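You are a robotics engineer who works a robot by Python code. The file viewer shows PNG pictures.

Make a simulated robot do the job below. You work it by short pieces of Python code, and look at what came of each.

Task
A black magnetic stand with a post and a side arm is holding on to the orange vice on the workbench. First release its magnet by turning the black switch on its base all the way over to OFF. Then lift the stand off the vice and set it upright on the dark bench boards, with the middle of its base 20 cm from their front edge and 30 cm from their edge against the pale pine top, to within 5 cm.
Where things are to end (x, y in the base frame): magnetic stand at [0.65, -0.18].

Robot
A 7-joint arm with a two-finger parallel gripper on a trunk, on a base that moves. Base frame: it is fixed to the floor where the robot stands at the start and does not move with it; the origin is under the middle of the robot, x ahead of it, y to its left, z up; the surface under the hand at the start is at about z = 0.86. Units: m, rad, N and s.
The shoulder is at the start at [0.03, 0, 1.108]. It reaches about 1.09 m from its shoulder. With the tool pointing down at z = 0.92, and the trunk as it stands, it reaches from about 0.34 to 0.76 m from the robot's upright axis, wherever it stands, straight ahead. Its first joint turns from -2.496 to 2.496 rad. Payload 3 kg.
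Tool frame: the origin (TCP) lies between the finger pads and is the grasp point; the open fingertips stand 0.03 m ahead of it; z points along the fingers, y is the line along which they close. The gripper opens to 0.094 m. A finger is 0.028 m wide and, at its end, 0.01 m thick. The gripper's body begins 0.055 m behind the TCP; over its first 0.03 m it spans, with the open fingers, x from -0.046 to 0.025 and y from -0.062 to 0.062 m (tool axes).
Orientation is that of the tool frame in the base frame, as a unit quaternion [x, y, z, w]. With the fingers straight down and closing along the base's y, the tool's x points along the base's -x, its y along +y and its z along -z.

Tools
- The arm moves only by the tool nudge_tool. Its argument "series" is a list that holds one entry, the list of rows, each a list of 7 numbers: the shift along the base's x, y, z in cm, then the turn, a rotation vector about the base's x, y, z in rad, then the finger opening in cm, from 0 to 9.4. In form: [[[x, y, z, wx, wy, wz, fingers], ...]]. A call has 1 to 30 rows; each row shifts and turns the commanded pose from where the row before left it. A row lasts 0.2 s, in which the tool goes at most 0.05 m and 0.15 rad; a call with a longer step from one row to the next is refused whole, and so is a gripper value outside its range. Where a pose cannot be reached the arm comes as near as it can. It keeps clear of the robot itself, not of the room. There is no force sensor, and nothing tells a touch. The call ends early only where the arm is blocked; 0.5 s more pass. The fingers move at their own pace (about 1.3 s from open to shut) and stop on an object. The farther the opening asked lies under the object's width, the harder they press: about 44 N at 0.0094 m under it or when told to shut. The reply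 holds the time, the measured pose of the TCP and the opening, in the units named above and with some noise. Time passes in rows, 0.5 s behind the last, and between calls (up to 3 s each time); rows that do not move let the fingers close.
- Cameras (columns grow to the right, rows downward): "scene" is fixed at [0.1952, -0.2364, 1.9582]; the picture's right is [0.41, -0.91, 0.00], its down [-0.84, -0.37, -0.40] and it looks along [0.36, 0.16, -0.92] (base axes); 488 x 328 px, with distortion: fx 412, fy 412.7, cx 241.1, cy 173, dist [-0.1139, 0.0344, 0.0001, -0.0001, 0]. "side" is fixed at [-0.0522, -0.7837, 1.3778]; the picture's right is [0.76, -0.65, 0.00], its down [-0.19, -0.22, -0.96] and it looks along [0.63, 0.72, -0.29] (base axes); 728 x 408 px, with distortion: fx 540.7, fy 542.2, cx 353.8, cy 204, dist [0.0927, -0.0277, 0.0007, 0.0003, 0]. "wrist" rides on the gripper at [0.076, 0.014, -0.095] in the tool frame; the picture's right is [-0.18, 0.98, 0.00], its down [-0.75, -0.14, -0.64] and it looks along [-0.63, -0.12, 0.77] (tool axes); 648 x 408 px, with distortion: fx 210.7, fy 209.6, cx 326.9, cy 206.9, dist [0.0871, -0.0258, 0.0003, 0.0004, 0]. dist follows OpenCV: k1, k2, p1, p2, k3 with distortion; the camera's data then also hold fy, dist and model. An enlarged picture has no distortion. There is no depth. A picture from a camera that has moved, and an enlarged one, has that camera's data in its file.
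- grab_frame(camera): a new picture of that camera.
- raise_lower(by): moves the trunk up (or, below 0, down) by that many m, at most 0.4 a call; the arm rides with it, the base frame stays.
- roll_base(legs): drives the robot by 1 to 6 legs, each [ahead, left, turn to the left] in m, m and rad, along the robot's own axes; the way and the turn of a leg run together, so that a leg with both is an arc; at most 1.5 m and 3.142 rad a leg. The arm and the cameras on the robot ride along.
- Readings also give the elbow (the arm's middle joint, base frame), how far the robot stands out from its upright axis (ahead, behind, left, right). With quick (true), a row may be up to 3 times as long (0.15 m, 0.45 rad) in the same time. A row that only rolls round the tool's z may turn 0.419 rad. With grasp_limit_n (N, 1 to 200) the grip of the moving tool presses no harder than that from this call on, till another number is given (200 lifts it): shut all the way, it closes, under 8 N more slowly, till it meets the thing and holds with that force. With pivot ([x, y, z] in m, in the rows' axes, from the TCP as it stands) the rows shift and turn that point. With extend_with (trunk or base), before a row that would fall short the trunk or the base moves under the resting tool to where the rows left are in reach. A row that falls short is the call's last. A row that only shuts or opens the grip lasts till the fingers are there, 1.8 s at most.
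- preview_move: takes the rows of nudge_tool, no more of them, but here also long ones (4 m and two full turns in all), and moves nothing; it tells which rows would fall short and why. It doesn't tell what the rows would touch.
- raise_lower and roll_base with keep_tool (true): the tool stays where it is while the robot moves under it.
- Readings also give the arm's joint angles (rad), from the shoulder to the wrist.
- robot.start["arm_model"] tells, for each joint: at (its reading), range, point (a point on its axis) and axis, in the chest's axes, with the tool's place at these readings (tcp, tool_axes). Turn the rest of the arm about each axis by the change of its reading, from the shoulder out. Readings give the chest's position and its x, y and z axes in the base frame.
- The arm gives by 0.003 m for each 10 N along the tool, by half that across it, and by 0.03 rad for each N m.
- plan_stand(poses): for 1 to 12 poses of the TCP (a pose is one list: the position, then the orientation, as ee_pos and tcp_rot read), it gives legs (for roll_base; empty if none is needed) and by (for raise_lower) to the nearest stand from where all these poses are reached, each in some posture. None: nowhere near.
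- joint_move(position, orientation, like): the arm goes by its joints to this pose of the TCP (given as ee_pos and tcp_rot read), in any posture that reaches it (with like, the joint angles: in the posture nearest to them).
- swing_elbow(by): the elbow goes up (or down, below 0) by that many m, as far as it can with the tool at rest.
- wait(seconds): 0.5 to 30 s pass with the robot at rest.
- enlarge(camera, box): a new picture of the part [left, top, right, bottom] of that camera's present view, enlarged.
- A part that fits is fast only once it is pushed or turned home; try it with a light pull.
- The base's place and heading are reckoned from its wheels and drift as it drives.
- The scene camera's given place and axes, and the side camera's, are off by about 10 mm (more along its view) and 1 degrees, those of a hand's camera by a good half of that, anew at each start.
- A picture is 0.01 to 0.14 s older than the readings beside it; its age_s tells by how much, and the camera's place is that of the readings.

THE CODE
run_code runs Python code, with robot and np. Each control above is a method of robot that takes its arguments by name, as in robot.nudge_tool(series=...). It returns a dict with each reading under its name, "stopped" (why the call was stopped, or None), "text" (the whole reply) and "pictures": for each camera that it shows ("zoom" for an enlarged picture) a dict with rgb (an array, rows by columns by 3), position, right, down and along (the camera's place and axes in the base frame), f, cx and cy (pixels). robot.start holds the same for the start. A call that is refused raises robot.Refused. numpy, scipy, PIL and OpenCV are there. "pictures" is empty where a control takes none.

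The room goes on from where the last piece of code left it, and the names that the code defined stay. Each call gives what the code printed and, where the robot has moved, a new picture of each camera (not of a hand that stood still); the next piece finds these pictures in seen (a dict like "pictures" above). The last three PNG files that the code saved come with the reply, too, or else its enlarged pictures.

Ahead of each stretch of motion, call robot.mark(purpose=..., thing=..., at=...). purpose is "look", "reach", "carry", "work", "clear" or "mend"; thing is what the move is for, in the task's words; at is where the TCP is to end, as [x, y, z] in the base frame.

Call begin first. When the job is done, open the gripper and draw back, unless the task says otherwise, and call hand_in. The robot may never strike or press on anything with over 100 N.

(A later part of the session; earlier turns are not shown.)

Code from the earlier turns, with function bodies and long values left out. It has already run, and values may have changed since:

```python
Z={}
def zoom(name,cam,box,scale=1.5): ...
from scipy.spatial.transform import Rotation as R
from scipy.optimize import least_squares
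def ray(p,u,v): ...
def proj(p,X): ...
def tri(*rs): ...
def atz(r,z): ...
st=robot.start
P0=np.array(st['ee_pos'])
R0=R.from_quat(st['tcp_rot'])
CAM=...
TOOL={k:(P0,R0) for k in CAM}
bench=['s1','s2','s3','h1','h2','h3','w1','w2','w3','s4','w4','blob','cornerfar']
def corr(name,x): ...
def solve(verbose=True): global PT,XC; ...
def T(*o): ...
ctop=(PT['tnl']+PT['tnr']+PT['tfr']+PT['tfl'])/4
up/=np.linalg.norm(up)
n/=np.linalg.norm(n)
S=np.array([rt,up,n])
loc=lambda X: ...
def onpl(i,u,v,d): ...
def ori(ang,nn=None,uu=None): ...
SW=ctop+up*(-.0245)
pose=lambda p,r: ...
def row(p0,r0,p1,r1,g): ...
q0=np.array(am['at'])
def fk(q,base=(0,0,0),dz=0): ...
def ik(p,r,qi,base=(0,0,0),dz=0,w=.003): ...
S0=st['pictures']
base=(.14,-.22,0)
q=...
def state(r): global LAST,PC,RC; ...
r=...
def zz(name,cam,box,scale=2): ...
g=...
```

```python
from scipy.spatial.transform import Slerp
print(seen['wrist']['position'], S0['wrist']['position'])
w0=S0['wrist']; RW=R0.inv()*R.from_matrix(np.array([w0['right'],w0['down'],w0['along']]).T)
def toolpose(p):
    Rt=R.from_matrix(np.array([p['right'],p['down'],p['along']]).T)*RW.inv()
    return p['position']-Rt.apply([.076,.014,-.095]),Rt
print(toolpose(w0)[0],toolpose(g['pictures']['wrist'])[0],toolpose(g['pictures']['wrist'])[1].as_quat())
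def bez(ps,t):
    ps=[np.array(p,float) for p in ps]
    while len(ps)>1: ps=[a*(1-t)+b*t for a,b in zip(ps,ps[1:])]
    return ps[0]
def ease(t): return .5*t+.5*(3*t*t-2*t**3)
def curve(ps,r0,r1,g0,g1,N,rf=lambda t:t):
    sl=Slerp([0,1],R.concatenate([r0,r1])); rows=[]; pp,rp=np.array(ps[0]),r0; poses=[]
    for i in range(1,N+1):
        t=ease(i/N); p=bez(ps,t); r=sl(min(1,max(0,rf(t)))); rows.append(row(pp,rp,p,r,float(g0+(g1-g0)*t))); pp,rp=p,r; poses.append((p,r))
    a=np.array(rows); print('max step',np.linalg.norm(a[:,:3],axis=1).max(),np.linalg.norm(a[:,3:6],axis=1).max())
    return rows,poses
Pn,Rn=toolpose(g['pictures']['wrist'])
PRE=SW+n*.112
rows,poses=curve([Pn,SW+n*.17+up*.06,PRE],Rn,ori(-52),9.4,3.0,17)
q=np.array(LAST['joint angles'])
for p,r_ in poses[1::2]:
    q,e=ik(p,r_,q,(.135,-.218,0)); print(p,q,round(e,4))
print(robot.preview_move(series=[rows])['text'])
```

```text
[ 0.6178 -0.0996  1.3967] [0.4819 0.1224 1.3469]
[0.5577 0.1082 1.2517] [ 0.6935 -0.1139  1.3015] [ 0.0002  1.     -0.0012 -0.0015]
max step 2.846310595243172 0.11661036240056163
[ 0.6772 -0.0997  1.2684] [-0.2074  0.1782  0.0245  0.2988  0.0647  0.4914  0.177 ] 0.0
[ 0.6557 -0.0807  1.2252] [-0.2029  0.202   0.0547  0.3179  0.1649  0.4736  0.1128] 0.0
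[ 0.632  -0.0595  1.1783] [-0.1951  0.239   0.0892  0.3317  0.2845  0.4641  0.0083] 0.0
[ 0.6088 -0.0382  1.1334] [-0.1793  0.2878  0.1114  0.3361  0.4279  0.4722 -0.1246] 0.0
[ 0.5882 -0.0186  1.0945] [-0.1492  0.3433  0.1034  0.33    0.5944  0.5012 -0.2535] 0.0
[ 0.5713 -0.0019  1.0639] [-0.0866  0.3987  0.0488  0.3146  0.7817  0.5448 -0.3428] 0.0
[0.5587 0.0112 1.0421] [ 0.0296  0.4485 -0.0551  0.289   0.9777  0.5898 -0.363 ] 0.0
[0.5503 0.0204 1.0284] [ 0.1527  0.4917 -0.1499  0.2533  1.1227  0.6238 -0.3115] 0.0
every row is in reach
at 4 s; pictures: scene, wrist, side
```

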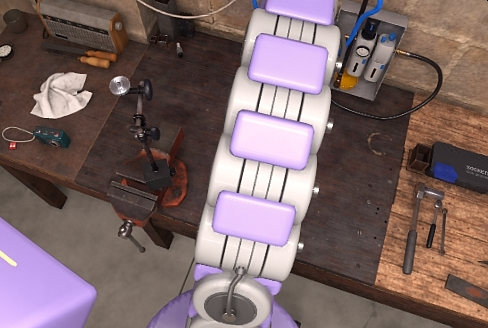

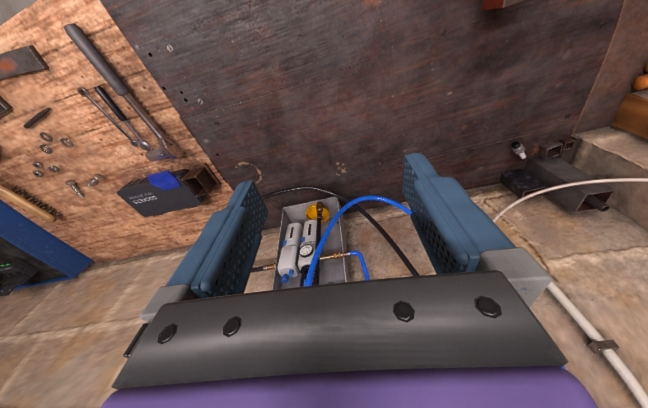

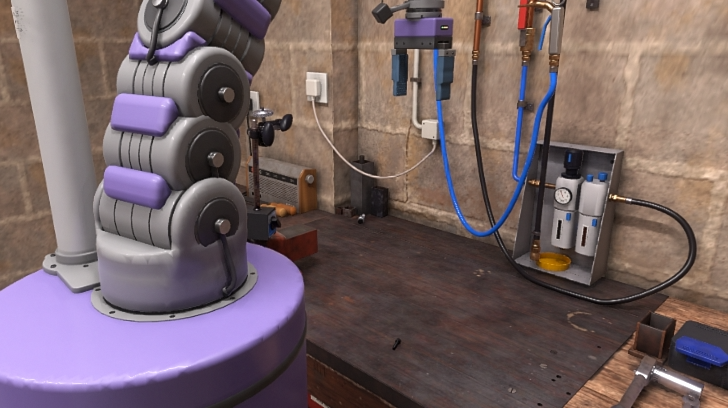

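```python
robot.mark(purpose='reach',thing='black switch of the magnetic stand',at=[float(v) for v in SW+n*.065])
r=robot.nudge_tool(series=[rows]); state(r)
def refresh():
    global PC,RC
    g=robot.grab_frame(camera='wrist'); PC,RC=toolpose(g['pictures']['wrist']); print('tool',PC,RC.as_quat(),'local',loc(PC))
refresh(); print(PRE,(RC*ori(-52).inv()).as_rotvec())
zz('h1','wrist',[230,70,430,230]); zz('h2','side',[235,185,335,260]); zz('h3','scene',[135,140,225,210])
```

```text
t: 8.1
ee_pos: [0.5461, 0.0228, 1.0254]
tcp_rot: [0.007, 0.702, 0.552, -0.451]
gripper_width: 0.0297
joint angles: [-0.463, 0.476, 0.374, 0.281, 0.675, 0.658, -0.466]
elbow: [0.6093, -0.2055, 1.2313]
joints allow a turn about the tool's z of: [3.491, -2.443]
trunk travel left (down, up): [-0.2, 0.19]
robot x, y, heading: [0.133, -0.2168, -0.004]
stands out: [0.626, 0.289, 0.282, 0.266]
chest position: [0.1379, -0.2167, 1.1932]
chest axes: [[1.0, -0.0004, -0.0027], [0.0004, 1.0, -0.0013], [0.0027, 0.0013, 1.0]]
tool [0.5462 0.0242 1.0264] [ 0.0076  0.7014  0.5511 -0.4519] local [ -0.7513 -22.3227 110.6108]
[0.5476 0.0235 1.0241] [-0.     -0.0005 -0.0034]
h1 551.9 316.3 349.8 (1296, 822)
h2 2956.2 738.8 103.5 (1456, 818)
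h3 1916.5 530.3 154.2 (976, 654)
at 8 s; pictures: scene, wrist, side, h1.png, h2.png, h3.png
```

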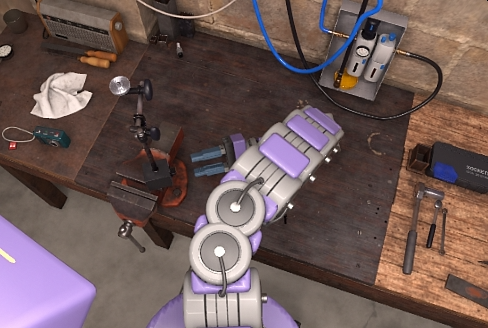

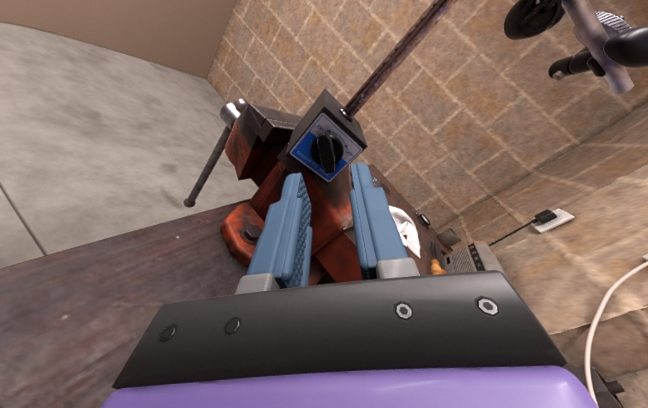

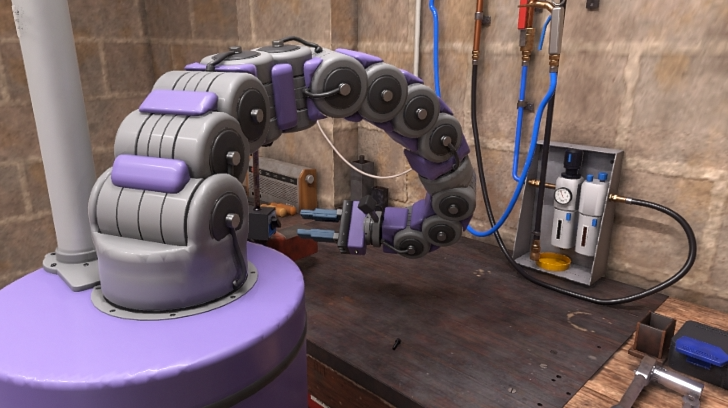

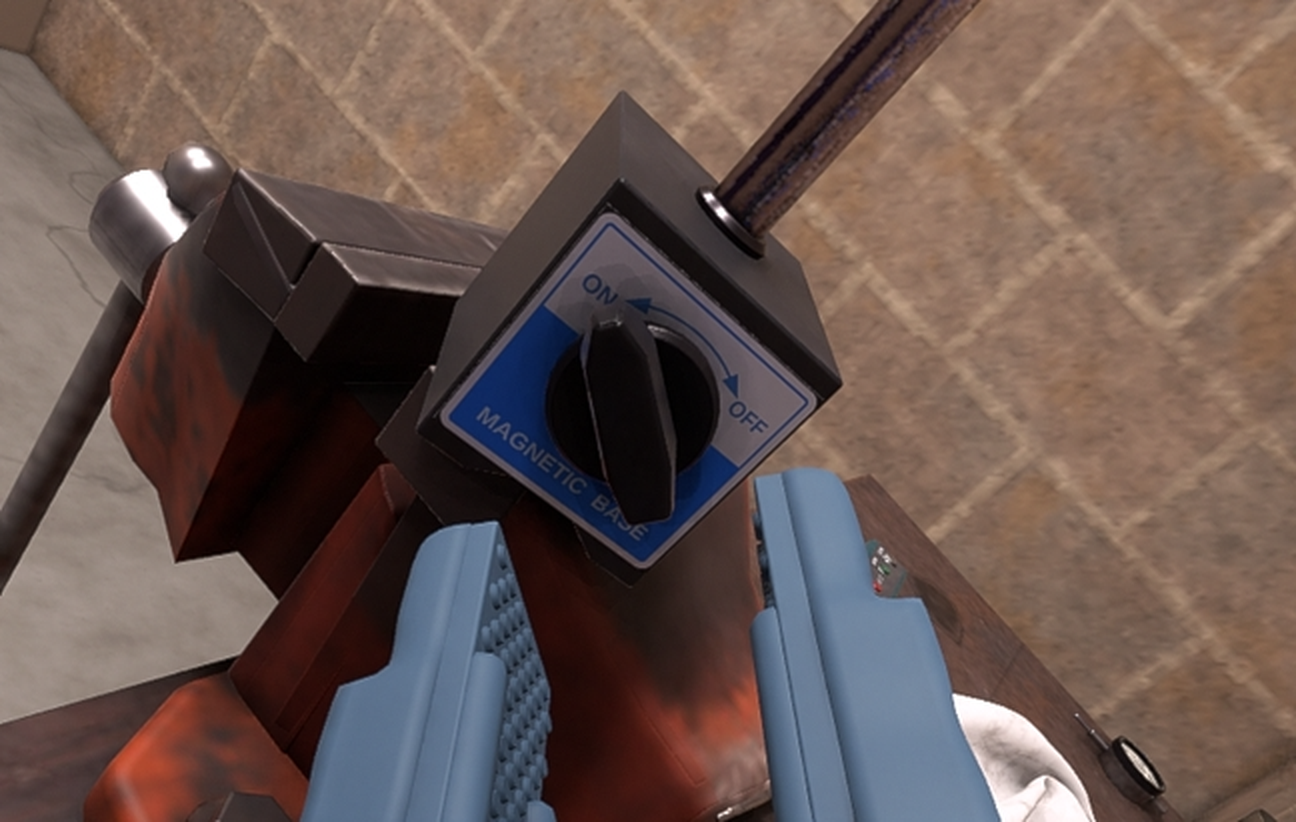

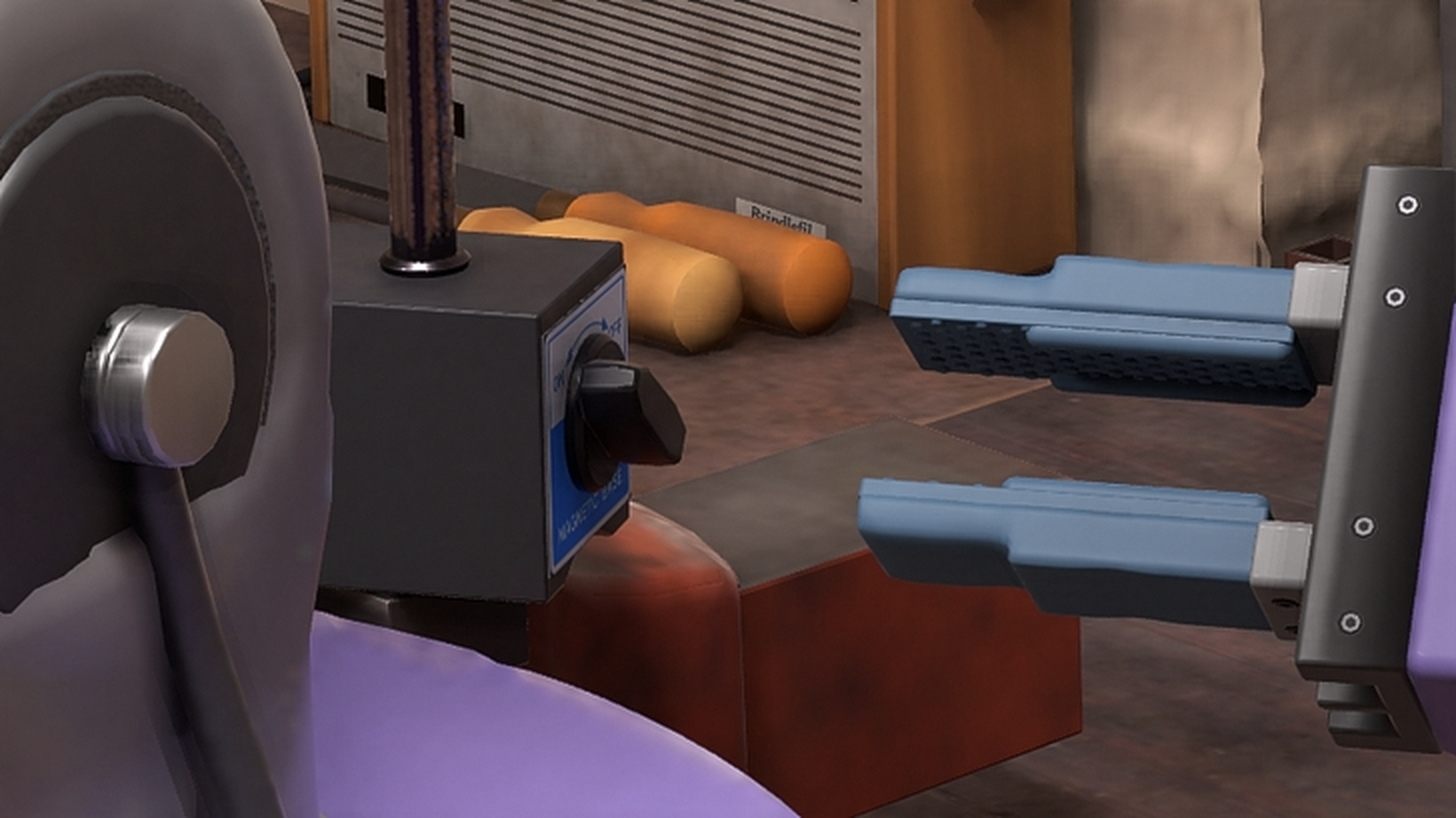

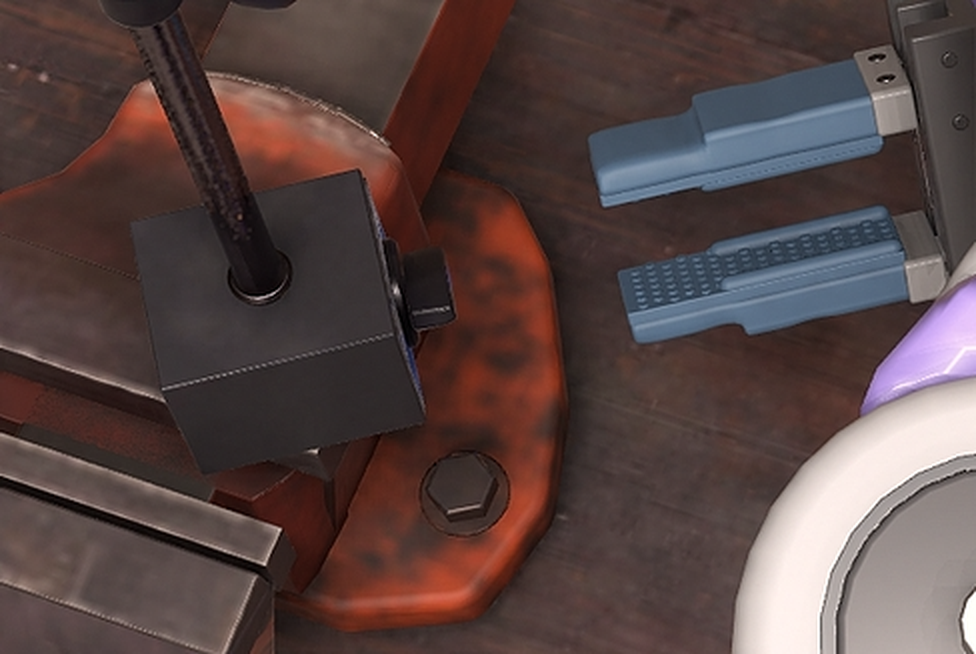

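```python
# fingertip inner corners
U,eU=T(('h2',890,315),('h3',603,207)); L,eL=T(('h2',861,479),('h3',628,314))
print(loc(U),eU,loc(L),eL)
for y in (.015,-.015):
  for x in (.0134,-.0134):
    X=PC+RC.apply([x,y,.03]); print(x,y,loc(X),proj(corr('h2',XC),X),proj(corr('h3',XC),X),proj(corr('h1',XC),X))
for k in ('tnl','tnr','tfr','bnr'): print(k,proj(corr('h1',XC),PT[k]))
zz('h4','wrist',[280,105,375,190])
```

```text
[-1.2108 -2.6094 87.5843] [0.0, 0.0] [-20.3744 -27.4204  87.398 ] [0.0002, 0.0002]
0.0134 0.015 [-1.9826 -2.2593 80.6024] [851.6442 311.8529] [576.896  215.5389] [750.9808 476.8954]
-0.0134 0.015 [ 19.1428 -18.7502  80.6772] [884.2822 365.8695] [567.1599 174.6142] [774.9544 657.7593]
0.0134 -0.015 [-20.4425 -25.9073  80.5448] [824.6727 468.2497] [601.3453 318.4478] [500.4169 518.3858]
-0.0134 -0.015 [  0.6829 -42.3982  80.6195] [858.2639 519.2676] [591.1705 275.6758] [552.1059 690.2287]
tnl [624.1064 108.0075]
tnr [621.8212 199.5702]
tfr [850.054  410.4961]
bnr [410.214  458.2709]
h4 1033.1 321.1 493.3 (1296, 822)
at 8 s; pictures: h4.png
```

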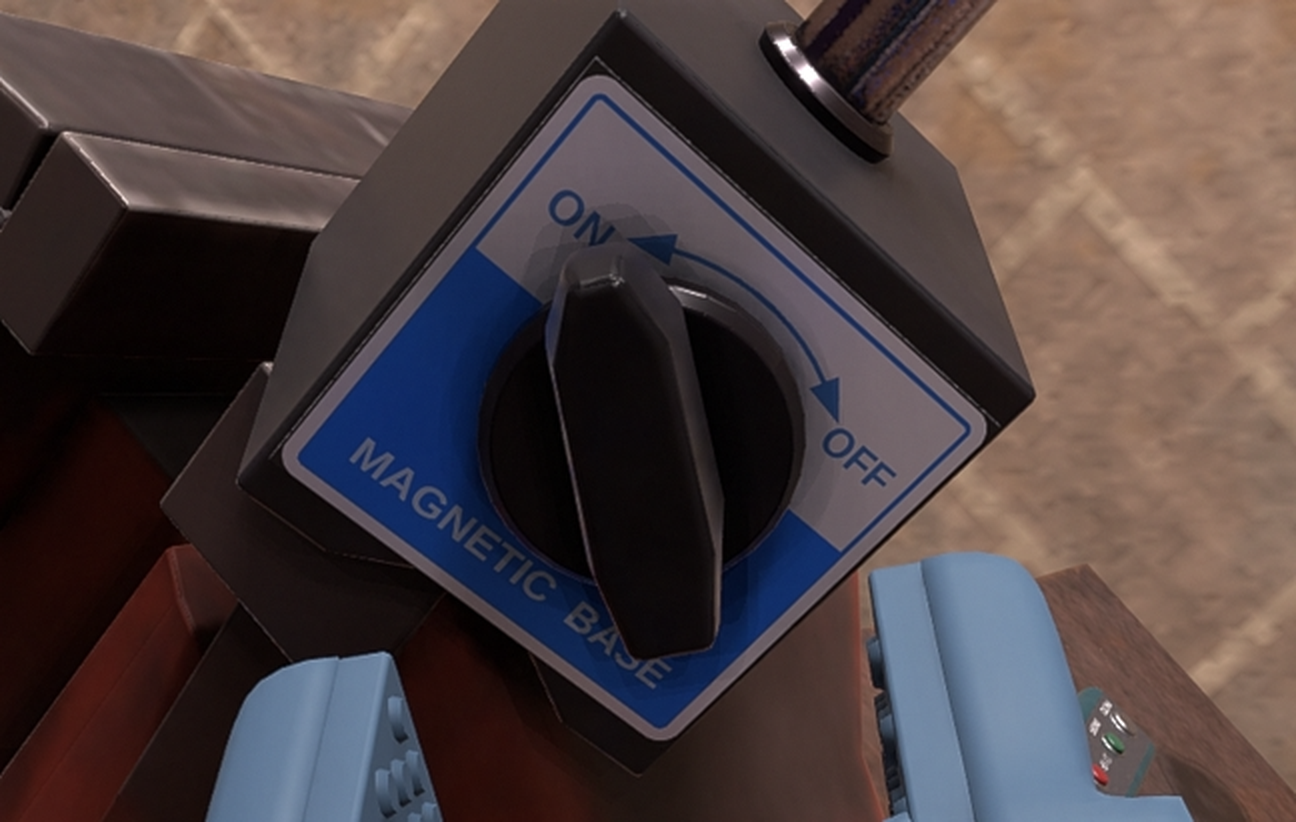

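```python
def shifted(name,d):
    p=corr(name,XC); p['position']=p['position']+d; return p
W={'tnl':('h1',623,91),'tnr':('h4',621,9),'tfr':('h4',1035,397),'bnr':('h4',238,483)}
def f(d): return np.concatenate([(proj(shifted(i,d),PT[k])-[u,v])/(Z[i]['f']/551.9) for k,(i,u,v) in W.items()])
s=least_squares(f,np.zeros(3)); print('wrist offset local mm',S@s.x*1000,s.fun.round(1)); DW=s.x
def onw(i,u,v,d,D):
    o,dd=ray(shifted(i,D),u,v); t=((ctop+n*d-o)@n)/(dd@n); return loc(o+t*dd)[:2].round(1)
print('corners',[onw('h4',*q,.0294,DW) for q in [(621,9),(1035,397),(238,483),(639,776)]])
for d in (.0435,.0445): print('end face',d,[onw('h4',*q,d,DW) for q in [(572,290),(620,281),(668,345),(714,545),(713,648),(636,659),(593,565),(553,368)]])
print('labels',[onw('h4',*q,.030,DW) for q in [(580,217),(858,458),(628,240),(840,422)]])
disc=[(478,440),(490,370),(520,325),(690,280),(760,320),(803,400),(800,470),(770,535),(730,570),(575,575),(510,525)]
for d in (.030,.032,.034):
    P=np.array([onw('h4',*q,d,DW) for q in disc]); s=least_squares(lambda x:np.linalg.norm(P-x[:2],axis=1)-x[2],[0,-25,14]); print(d,s.x,s.fun.round(1))
```

```text
wrist offset local mm [ 0.7427 -0.681   7.922 ] [ 0.8  1.6 -0.1 -0.8  0.2 -0.9 -0.9  0.3]
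corners [array([-24.2,  -0.1]), array([24.3, -0. ]), array([-23.9, -53.6]), array([ 24.6, -53.4])]
end face 0.0435 [array([-15.8, -15.4]), array([-13.5, -12.4]), array([ -7.2, -13.8]), array([  7.5, -24.3]), array([ 14.3, -31.8]), array([  9.9, -37.1]), array([  1. , -32.6]), array([-12.9, -21.3])]
end face 0.0445 [array([-16.1, -15.1]), array([-13.7, -12.1]), array([ -7.5, -13.5]), array([  7.2, -23.9]), array([ 13.9, -31.4]), array([  9.5, -36.7]), array([  0.7, -32.2]), array([-13.1, -21. ])]
labels [array([-16.3, -14.5]), array([ 16.4, -14.3]), array([-12. , -13.3]), array([ 12.8, -13. ])]
0.03 [  0.7763 -25.8742  14.8929] [-0.2  0.   0.1  0.2  0.1 -0.3 -0.4  0.2  0.5 -0.1 -0.1]
0.032 [  0.1881 -25.1927  14.7163] [-0.1  0.   0.1  0.2  0.1 -0.2 -0.4  0.1  0.4 -0.  -0.1]
0.034 [ -0.449  -24.4965  14.541 ] [-0.1  0.   0.   0.2  0.1 -0.2 -0.4  0.1  0.4 -0.1 -0.1]
at 8 s; pictures: none, as the robot has not moved
```

```python
DR=S.T@np.array([.55,-.8,7.4])/1000   # true = reckoned + DR
SW=ctop+up*(-.025)
GR=SW+n*.0655-DR
rows,_=curve([PC,GR+n*.02,GR],RC,ori(-52.5),3.0,2.2,6)
robot.mark(purpose='reach',thing='black switch of the magnetic stand',at=[float(v) for v in GR])
r=robot.nudge_tool(series=[rows]); state(r); refresh(); print(loc(PC+DR),(RC*ori(-52.5).inv()).as_rotvec())
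zz('i1','wrist',[260,100,400,220]); zz('i2','side',[250,200,300,245]); zz('i3','scene',[150,155,195,190])
```

```text
max step 1.1225331992404766 0.001827975409532487
t: 10.0
ee_pos: [0.5142, 0.0644, 1.0242]
tcp_rot: [0.004, 0.701, 0.552, -0.452]
gripper_width: 0.0226
joint angles: [-0.456, 0.461, 0.325, 0.33, 0.73, 0.607, -0.531]
elbow: [0.6062, -0.1779, 1.2367]
joints allow a turn about the tool's z of: [3.491, -2.443]
trunk travel left (down, up): [-0.2, 0.19]
robot x, y, heading: [0.133, -0.2168, -0.004]
stands out: [0.6, 0.29, 0.321, 0.266]
chest position: [0.1381, -0.2157, 1.1931]
chest axes: [[1.0, -0.0004, -0.0027], [0.0004, 1.0, -0.0014], [0.0027, 0.0014, 1.0]]
tool [0.5137 0.0655 1.0247] [ 0.0035  0.7015  0.5516 -0.4512] local [  0.0535 -24.8224  58.0806]
[  0.6035 -25.6224  65.4806] [-0.0013  0.0008  0.0013]
i1 729.6 313.6 364.8 (1296, 822)
i2 4927.0 1080.0 36.3 (1456, 818)
i3 3837.9 885.9 168.6 (976, 654)
at 10 s; pictures: scene, wrist, side, i1.png, i2.png, i3.png
```

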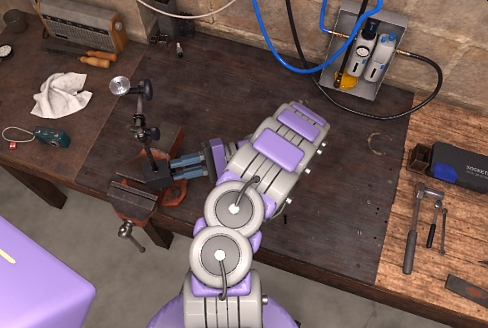

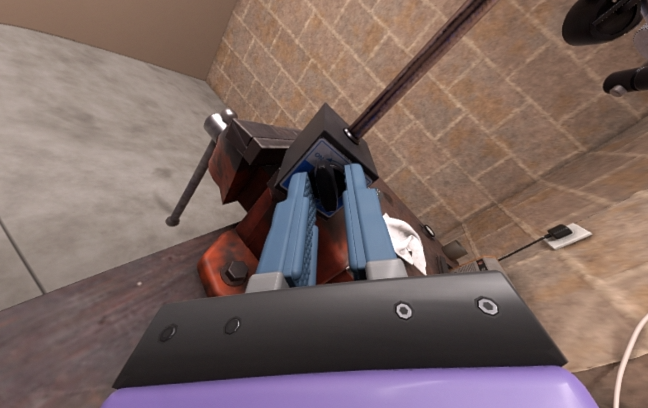

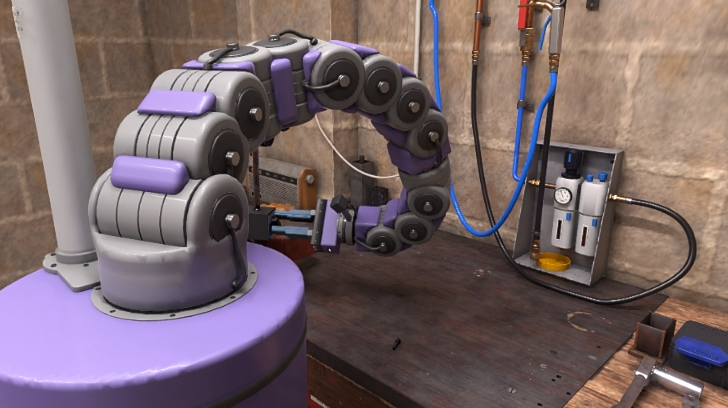

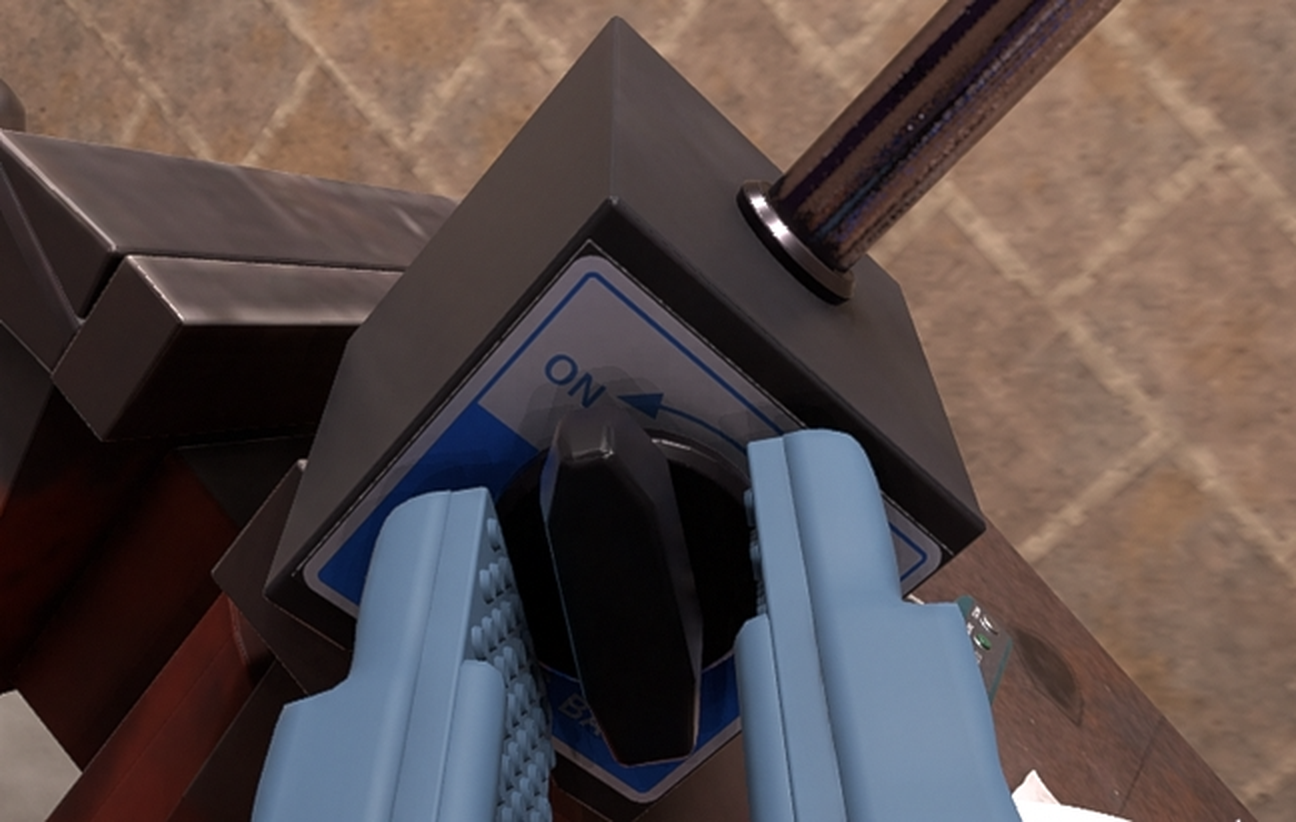

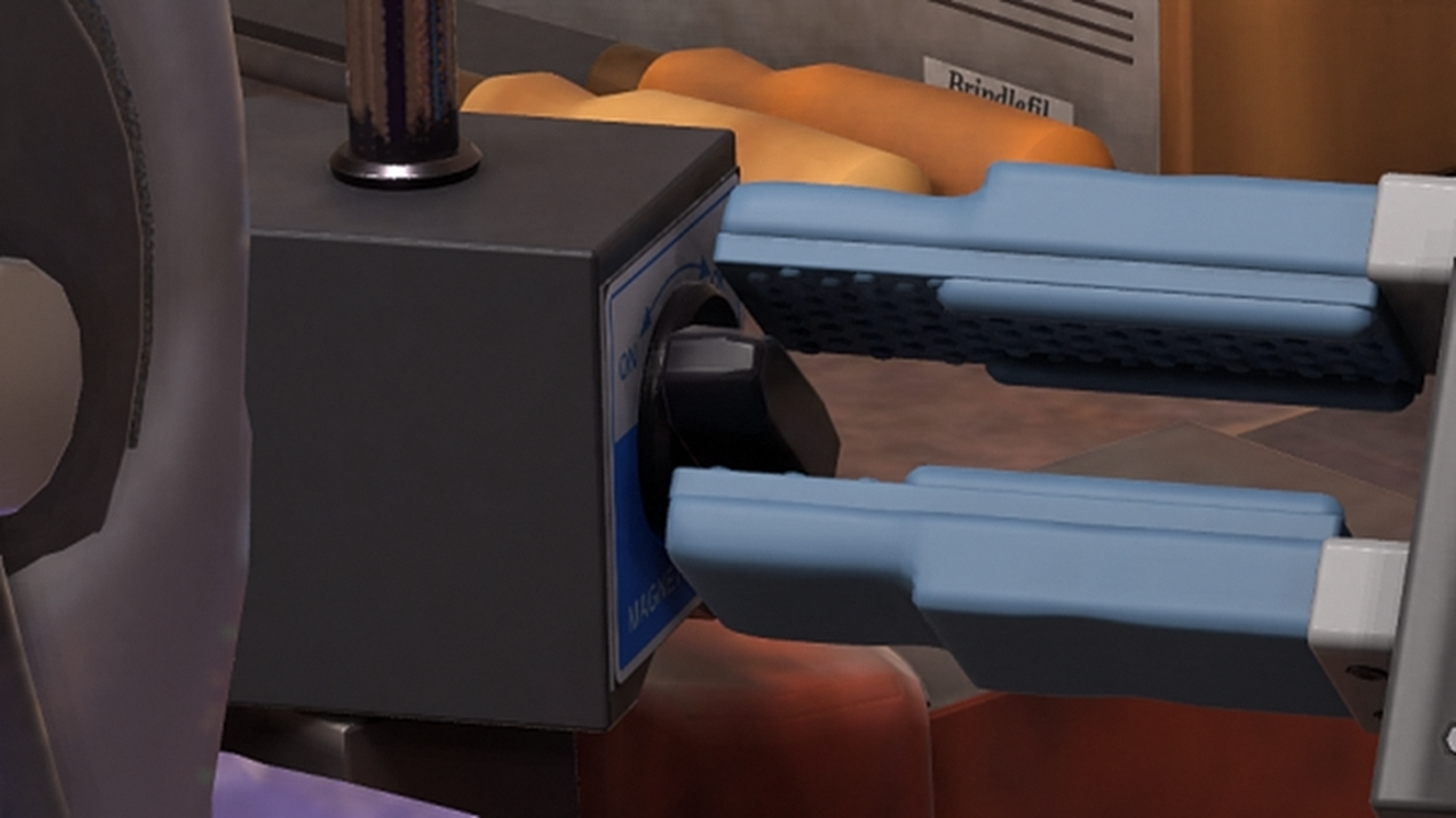

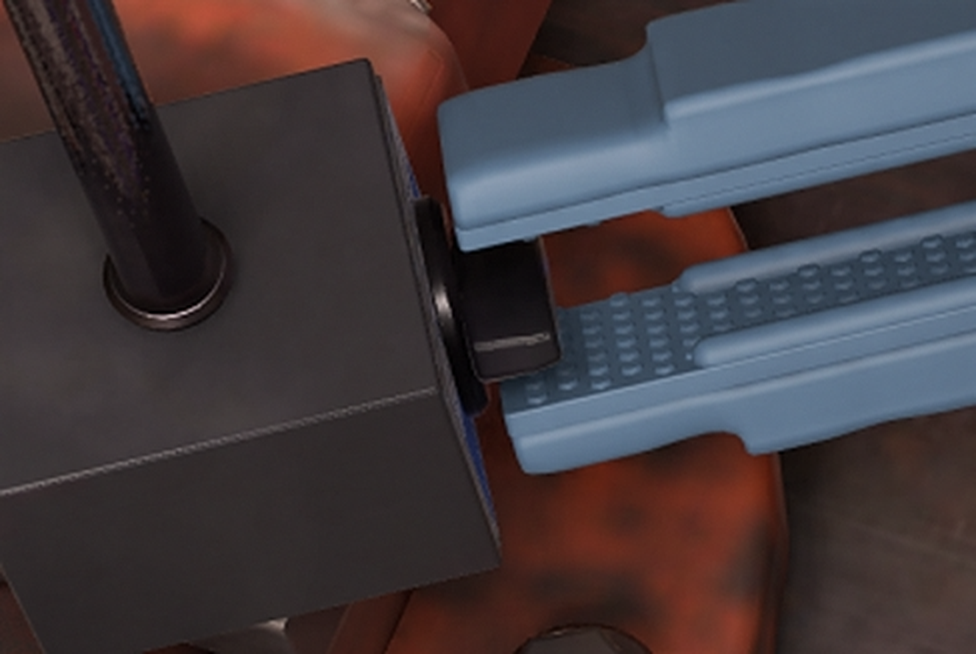

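```python
U,eU=T(('i2',714,261),('i3',461,251)); L,eL=T(('i2',674,467),('i3',504,414))
print(loc(U),eU,loc(L),eL)
m=(U+L)/2-RC.apply([.0134,0,0]); print('tip centre',loc(m))
W={'tnl':('i1',617,16),'tnr':('i1',611,198),'tfr':('i1',986,527),'bnr':('i1',264,594)}
s=least_squares(f,np.zeros(3)); print('wrist offset local mm',S@s.x*1000,s.fun.round(1), loc(PC+s.x))
print(robot.preview_move(series=[[[0,0,0]+list(map(float,-n*np.radians(120)))+[0]]])['text'])
```

```text
[-2.5542 -6.7221 35.6534] [0.0, 0.0] [-17.1739 -25.599   35.5483] [0.0001, 0.0001]
tip centre [  0.7548 -24.3336  35.5912]
wrist offset local mm [0.5228 1.1774 8.8087] [ 0.5  0.8  0.6 -1.4 -0.8  0.7 -0.4  0.2] [  0.5763 -23.645   66.8893]
every row is in reach
at 10 s; pictures: scene, wrist, side
```

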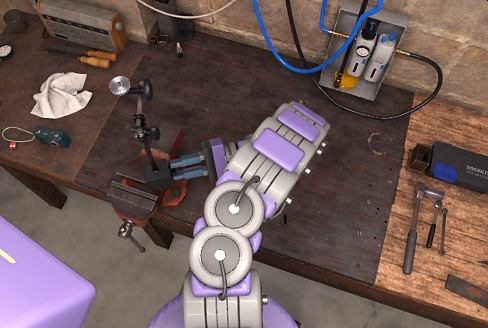

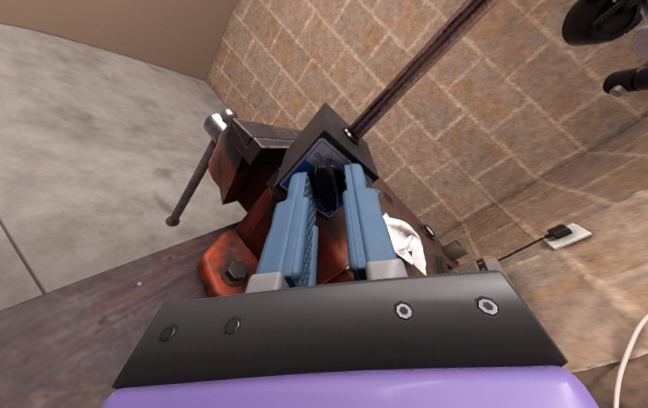

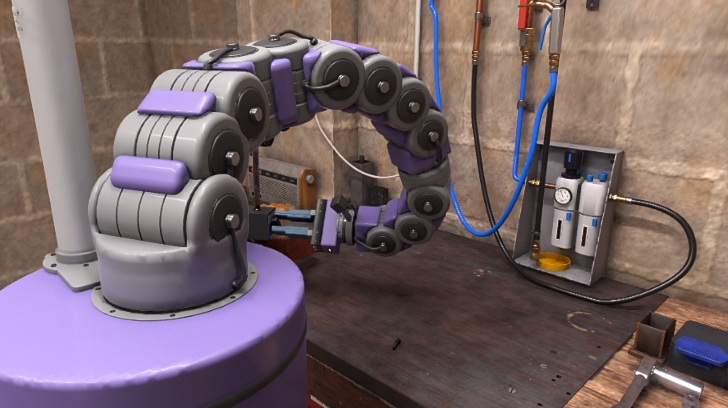

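```python
robot.mark(purpose='work',thing='black switch of the magnetic stand',at=[float(v) for v in PC])
d=S.T@np.array([-.07,-.08,-.04])
r=robot.nudge_tool(series=[[list(map(float,d))+[0,0,0,1.8],[0,0,0,0,0,0,0]]]); state(r)
if .004<r['gripper_width']<.014:
    N=15; e=np.diff([ease(i/N) for i in range(N+1)])
    r=robot.nudge_tool(series=[[[0,0,0]+list(map(float,-n*np.radians(100)*k))+[0] for k in e]]); state(r)
refresh(); print(loc(PC+DR),np.degrees((RC*ori(0).inv()).as_rotvec()@-n))
zz('j1','wrist',[260,100,400,220]); zz('j2','side',[250,200,300,245]); zz('j3','scene',[130,150,190,195])
```

```text
t: 10.7
ee_pos: [0.5119, 0.0637, 1.0221]
tcp_rot: [0.004, 0.701, 0.552, -0.452]
gripper_width: 0.0123
joint angles: [-0.456, 0.461, 0.325, 0.33, 0.728, 0.606, -0.532]
elbow: [0.6065, -0.1766, 1.2363]
joints allow a turn about the tool's z of: [3.491, -2.443]
trunk travel left (down, up): [-0.2, 0.19]
robot x, y, heading: [0.1329, -0.2168, -0.004]
stands out: [0.599, 0.29, 0.319, 0.266]
chest position: [0.138, -0.2157, 1.193]
chest axes: [[1.0, -0.0004, -0.0027], [0.0004, 1.0, -0.0014], [0.0027, 0.0014, 1.0]]
t: 14.2
ee_pos: [0.513, 0.0658, 1.0216]
tcp_rot: [-0.538, -0.443, -0.01, 0.717]
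gripper_width: 0.0123
joint angles: [-0.302, 0.463, 0.192, 0.344, 0.846, 0.599, 1.182]
elbow: [0.6163, -0.1791, 1.235]
joints allow a turn about the tool's z of: [1.745, -4.189]
trunk travel left (down, up): [-0.2, 0.19]
robot x, y, heading: [0.133, -0.2168, -0.004]
stands out: [0.601, 0.289, 0.32, 0.266]
chest position: [0.1387, -0.2171, 1.1942]
chest axes: [[1.0, -0.0004, -0.0032], [0.0004, 1.0, -0.0013], [0.0032, 0.0013, 1.0]]
tool [0.5146 0.066  1.0236] [ 0.5387  0.443   0.0097 -0.7165] local [  1.0265 -25.8739  58.2466]
[  1.5765 -26.6739  65.6466] 47.793300898763526
j1 729.6 313.6 364.8 (1296, 822)
j2 4927.0 1080.0 36.3 (1456, 818)
j3 2979.1 834.0 167.2 (976, 654)
at 14 s; pictures: scene, wrist, side, j1.png, j2.png, j3.png
```

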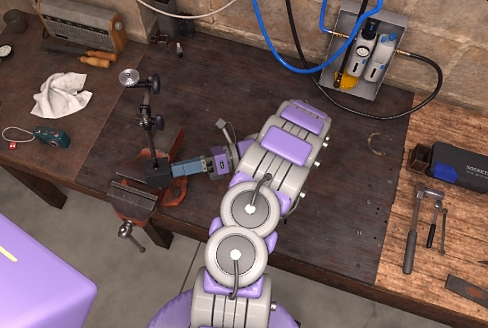

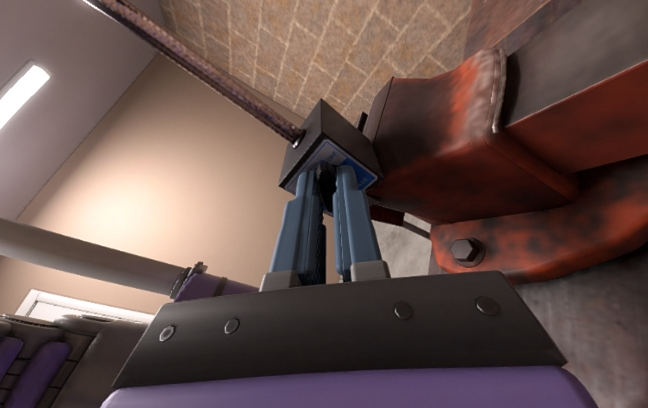

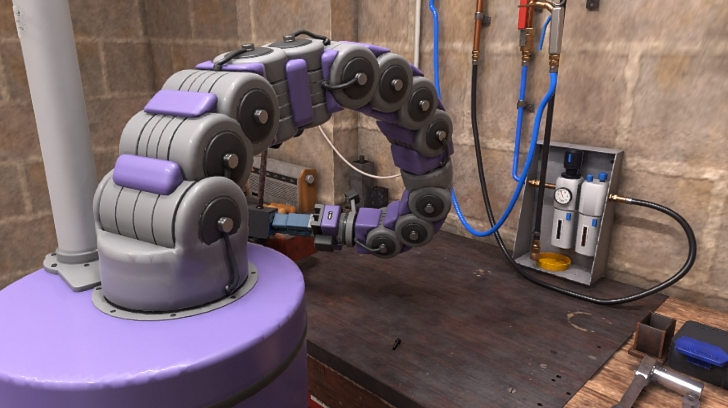

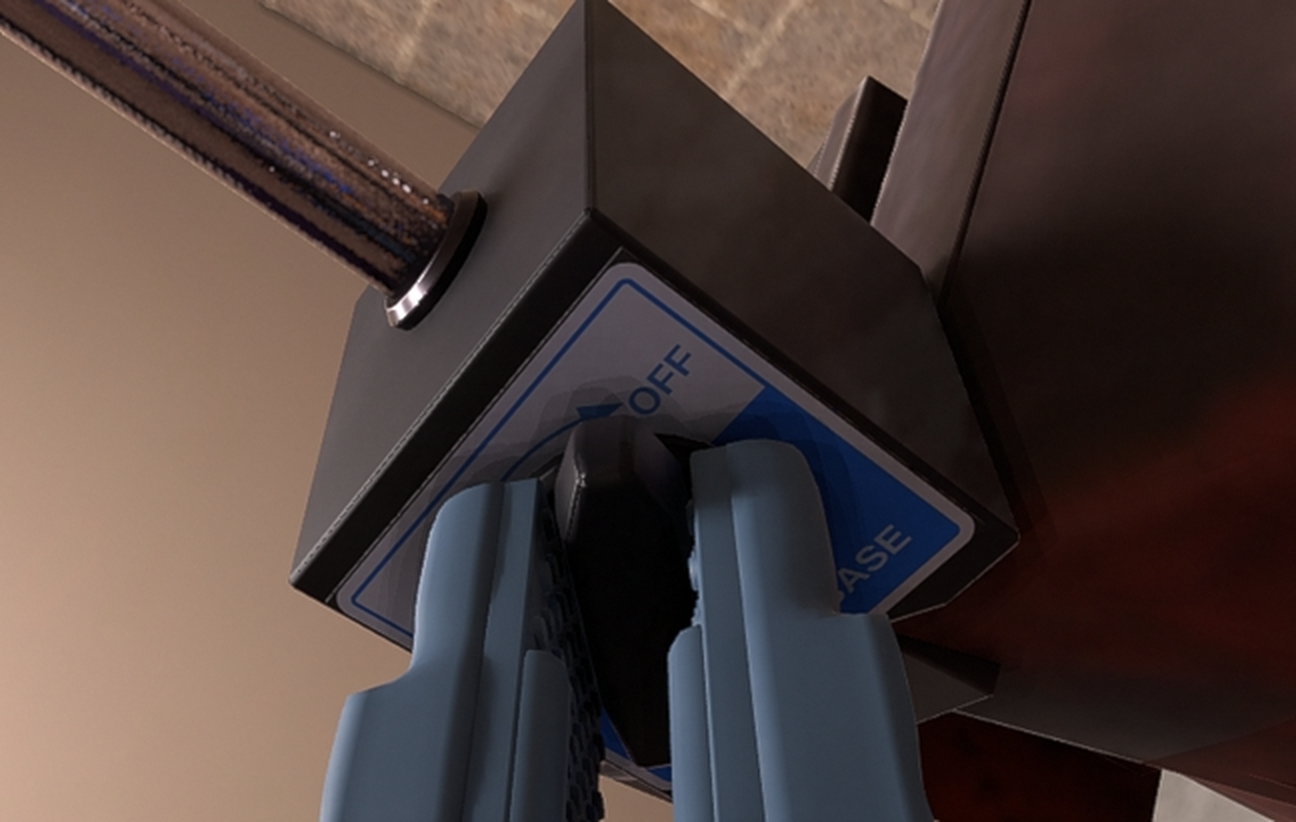

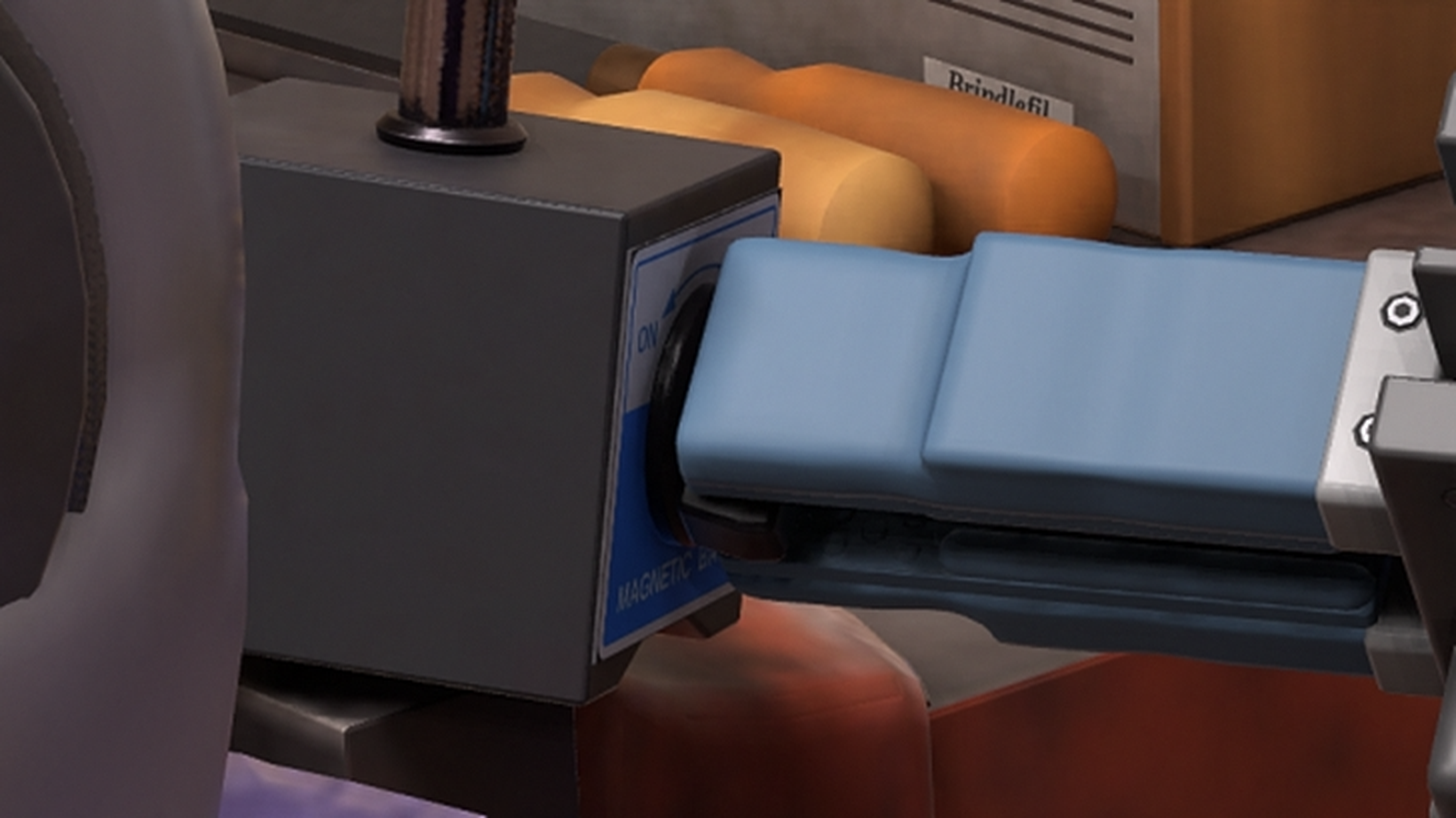

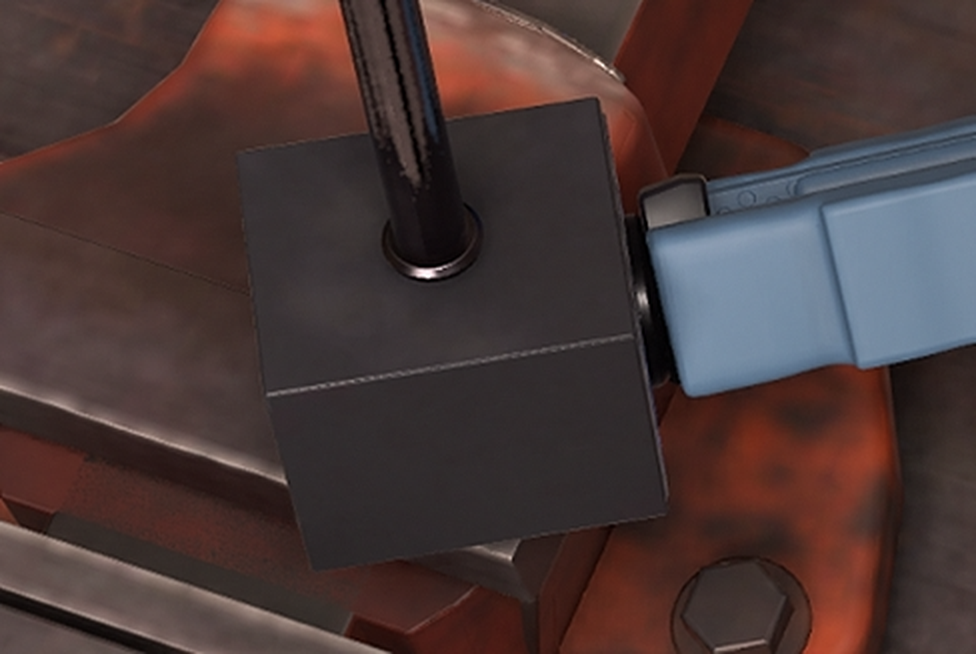

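```python
M={k:S@(PT[k]-ctop) for k in ('tnl','tnr','tfr','tfl','bnl','bnr','posttop','screwtop')}
M['bfr']=np.array([.0245,-.0535,.0294]); M['bfl']=np.array([.0245,-.0535,-.0294])
def fitstand(o,verbose=True,x0=None):
    def f(x):
        Q=R.from_rotvec(x[3:6]); r=[]
        for k,i,u,v in o:
            X=ctop+S.T@(Q.apply(M[k])+x[:3]); p=shifted(i,x[6:9]) if CAM[i]=='wrist' else corr(i,XC)
            r+=list((proj(p,X)-[u,v])/(Z[i]['f']*Z[i]['scale'])*np.linalg.norm(X-p['position'])*1000)
        return np.array(r+list((x[6:9]-DR)*100))
    s=least_squares(f,np.concatenate([np.zeros(6) if x0 is None else x0,DR]))
    if verbose: print('shift mm',s.x[:3]*1000,'rot deg (rt,up,n)',np.degrees(s.x[3:6]),'drift',S@s.x[6:9]*1000,'res',s.fun.round(1))
    return s.x
x=fitstand([('tnr','j2',626,215),('tfr','j2',779,151),('tfl','j2',281,78),('bnr','j2',586,704),('tnl','j3',267,395),('tnr','j3',634,336),('tfr','j3',597,98),('tfl','j3',237,153),('bnl','j3',313,570),('bnr','j3',667,515),('tfr','j1',590,209),('tnr','j1',289,581),('bfr','j1',1019,540)])
Q=R.from_rotvec(x[3:6]); xl=Q.inv().apply(S@RC.apply([1,0,0])); print('hand angle on face',np.degrees(np.arctan2(xl[0],xl[1])))
print('switch axis at',(Q.apply([0,-.025,.039])+x[:3])*1000)
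for k in ('bnl','bnr','bfr','bfl'): print(k,ctop+S.T@M[k],ctop+S.T@(Q.apply(M[k])+x[:3]))
zz('j4','wrist',[300,20,520,260]); zz('j5','scene',[100,60,200,230],2.5)
```

```text
shift mm [6.3822 1.7366 2.8478] rot deg (rt,up,n) [ 4.1239 -2.3774 -7.6485] drift [1.0933 0.2822 8.5783] res [-0.1 -0.   0.   0.2  0.5  0.  -0.3 -0.2 -0.   0.1  0.   0.  -0.2 -0.
  0.   0.1  0.1  0.3  0.  -0.5  0.   0.1 -0.1  0.1  0.  -0.1  0.1 -0.1
  0.1]
hand angle on face 40.1767909851499
switch axis at [  1.2973 -25.6641  39.8524]
bnl [0.4389 0.1183 0.998 ] [0.4386 0.1204 1.0056]
bnr [0.476  0.0723 0.9972] [0.4734 0.0728 1.0009]
bfr [0.5136 0.1029 0.9957] [0.5116 0.1017 0.9928]
bfl [0.4767 0.1486 0.9966] [0.477  0.1491 0.9977]
j4 372.8 185.6 316.7 (1296, 822)
j5 779.5 419.3 218.1 (1220, 817)
at 14 s; pictures: j4.png, j5.png
```

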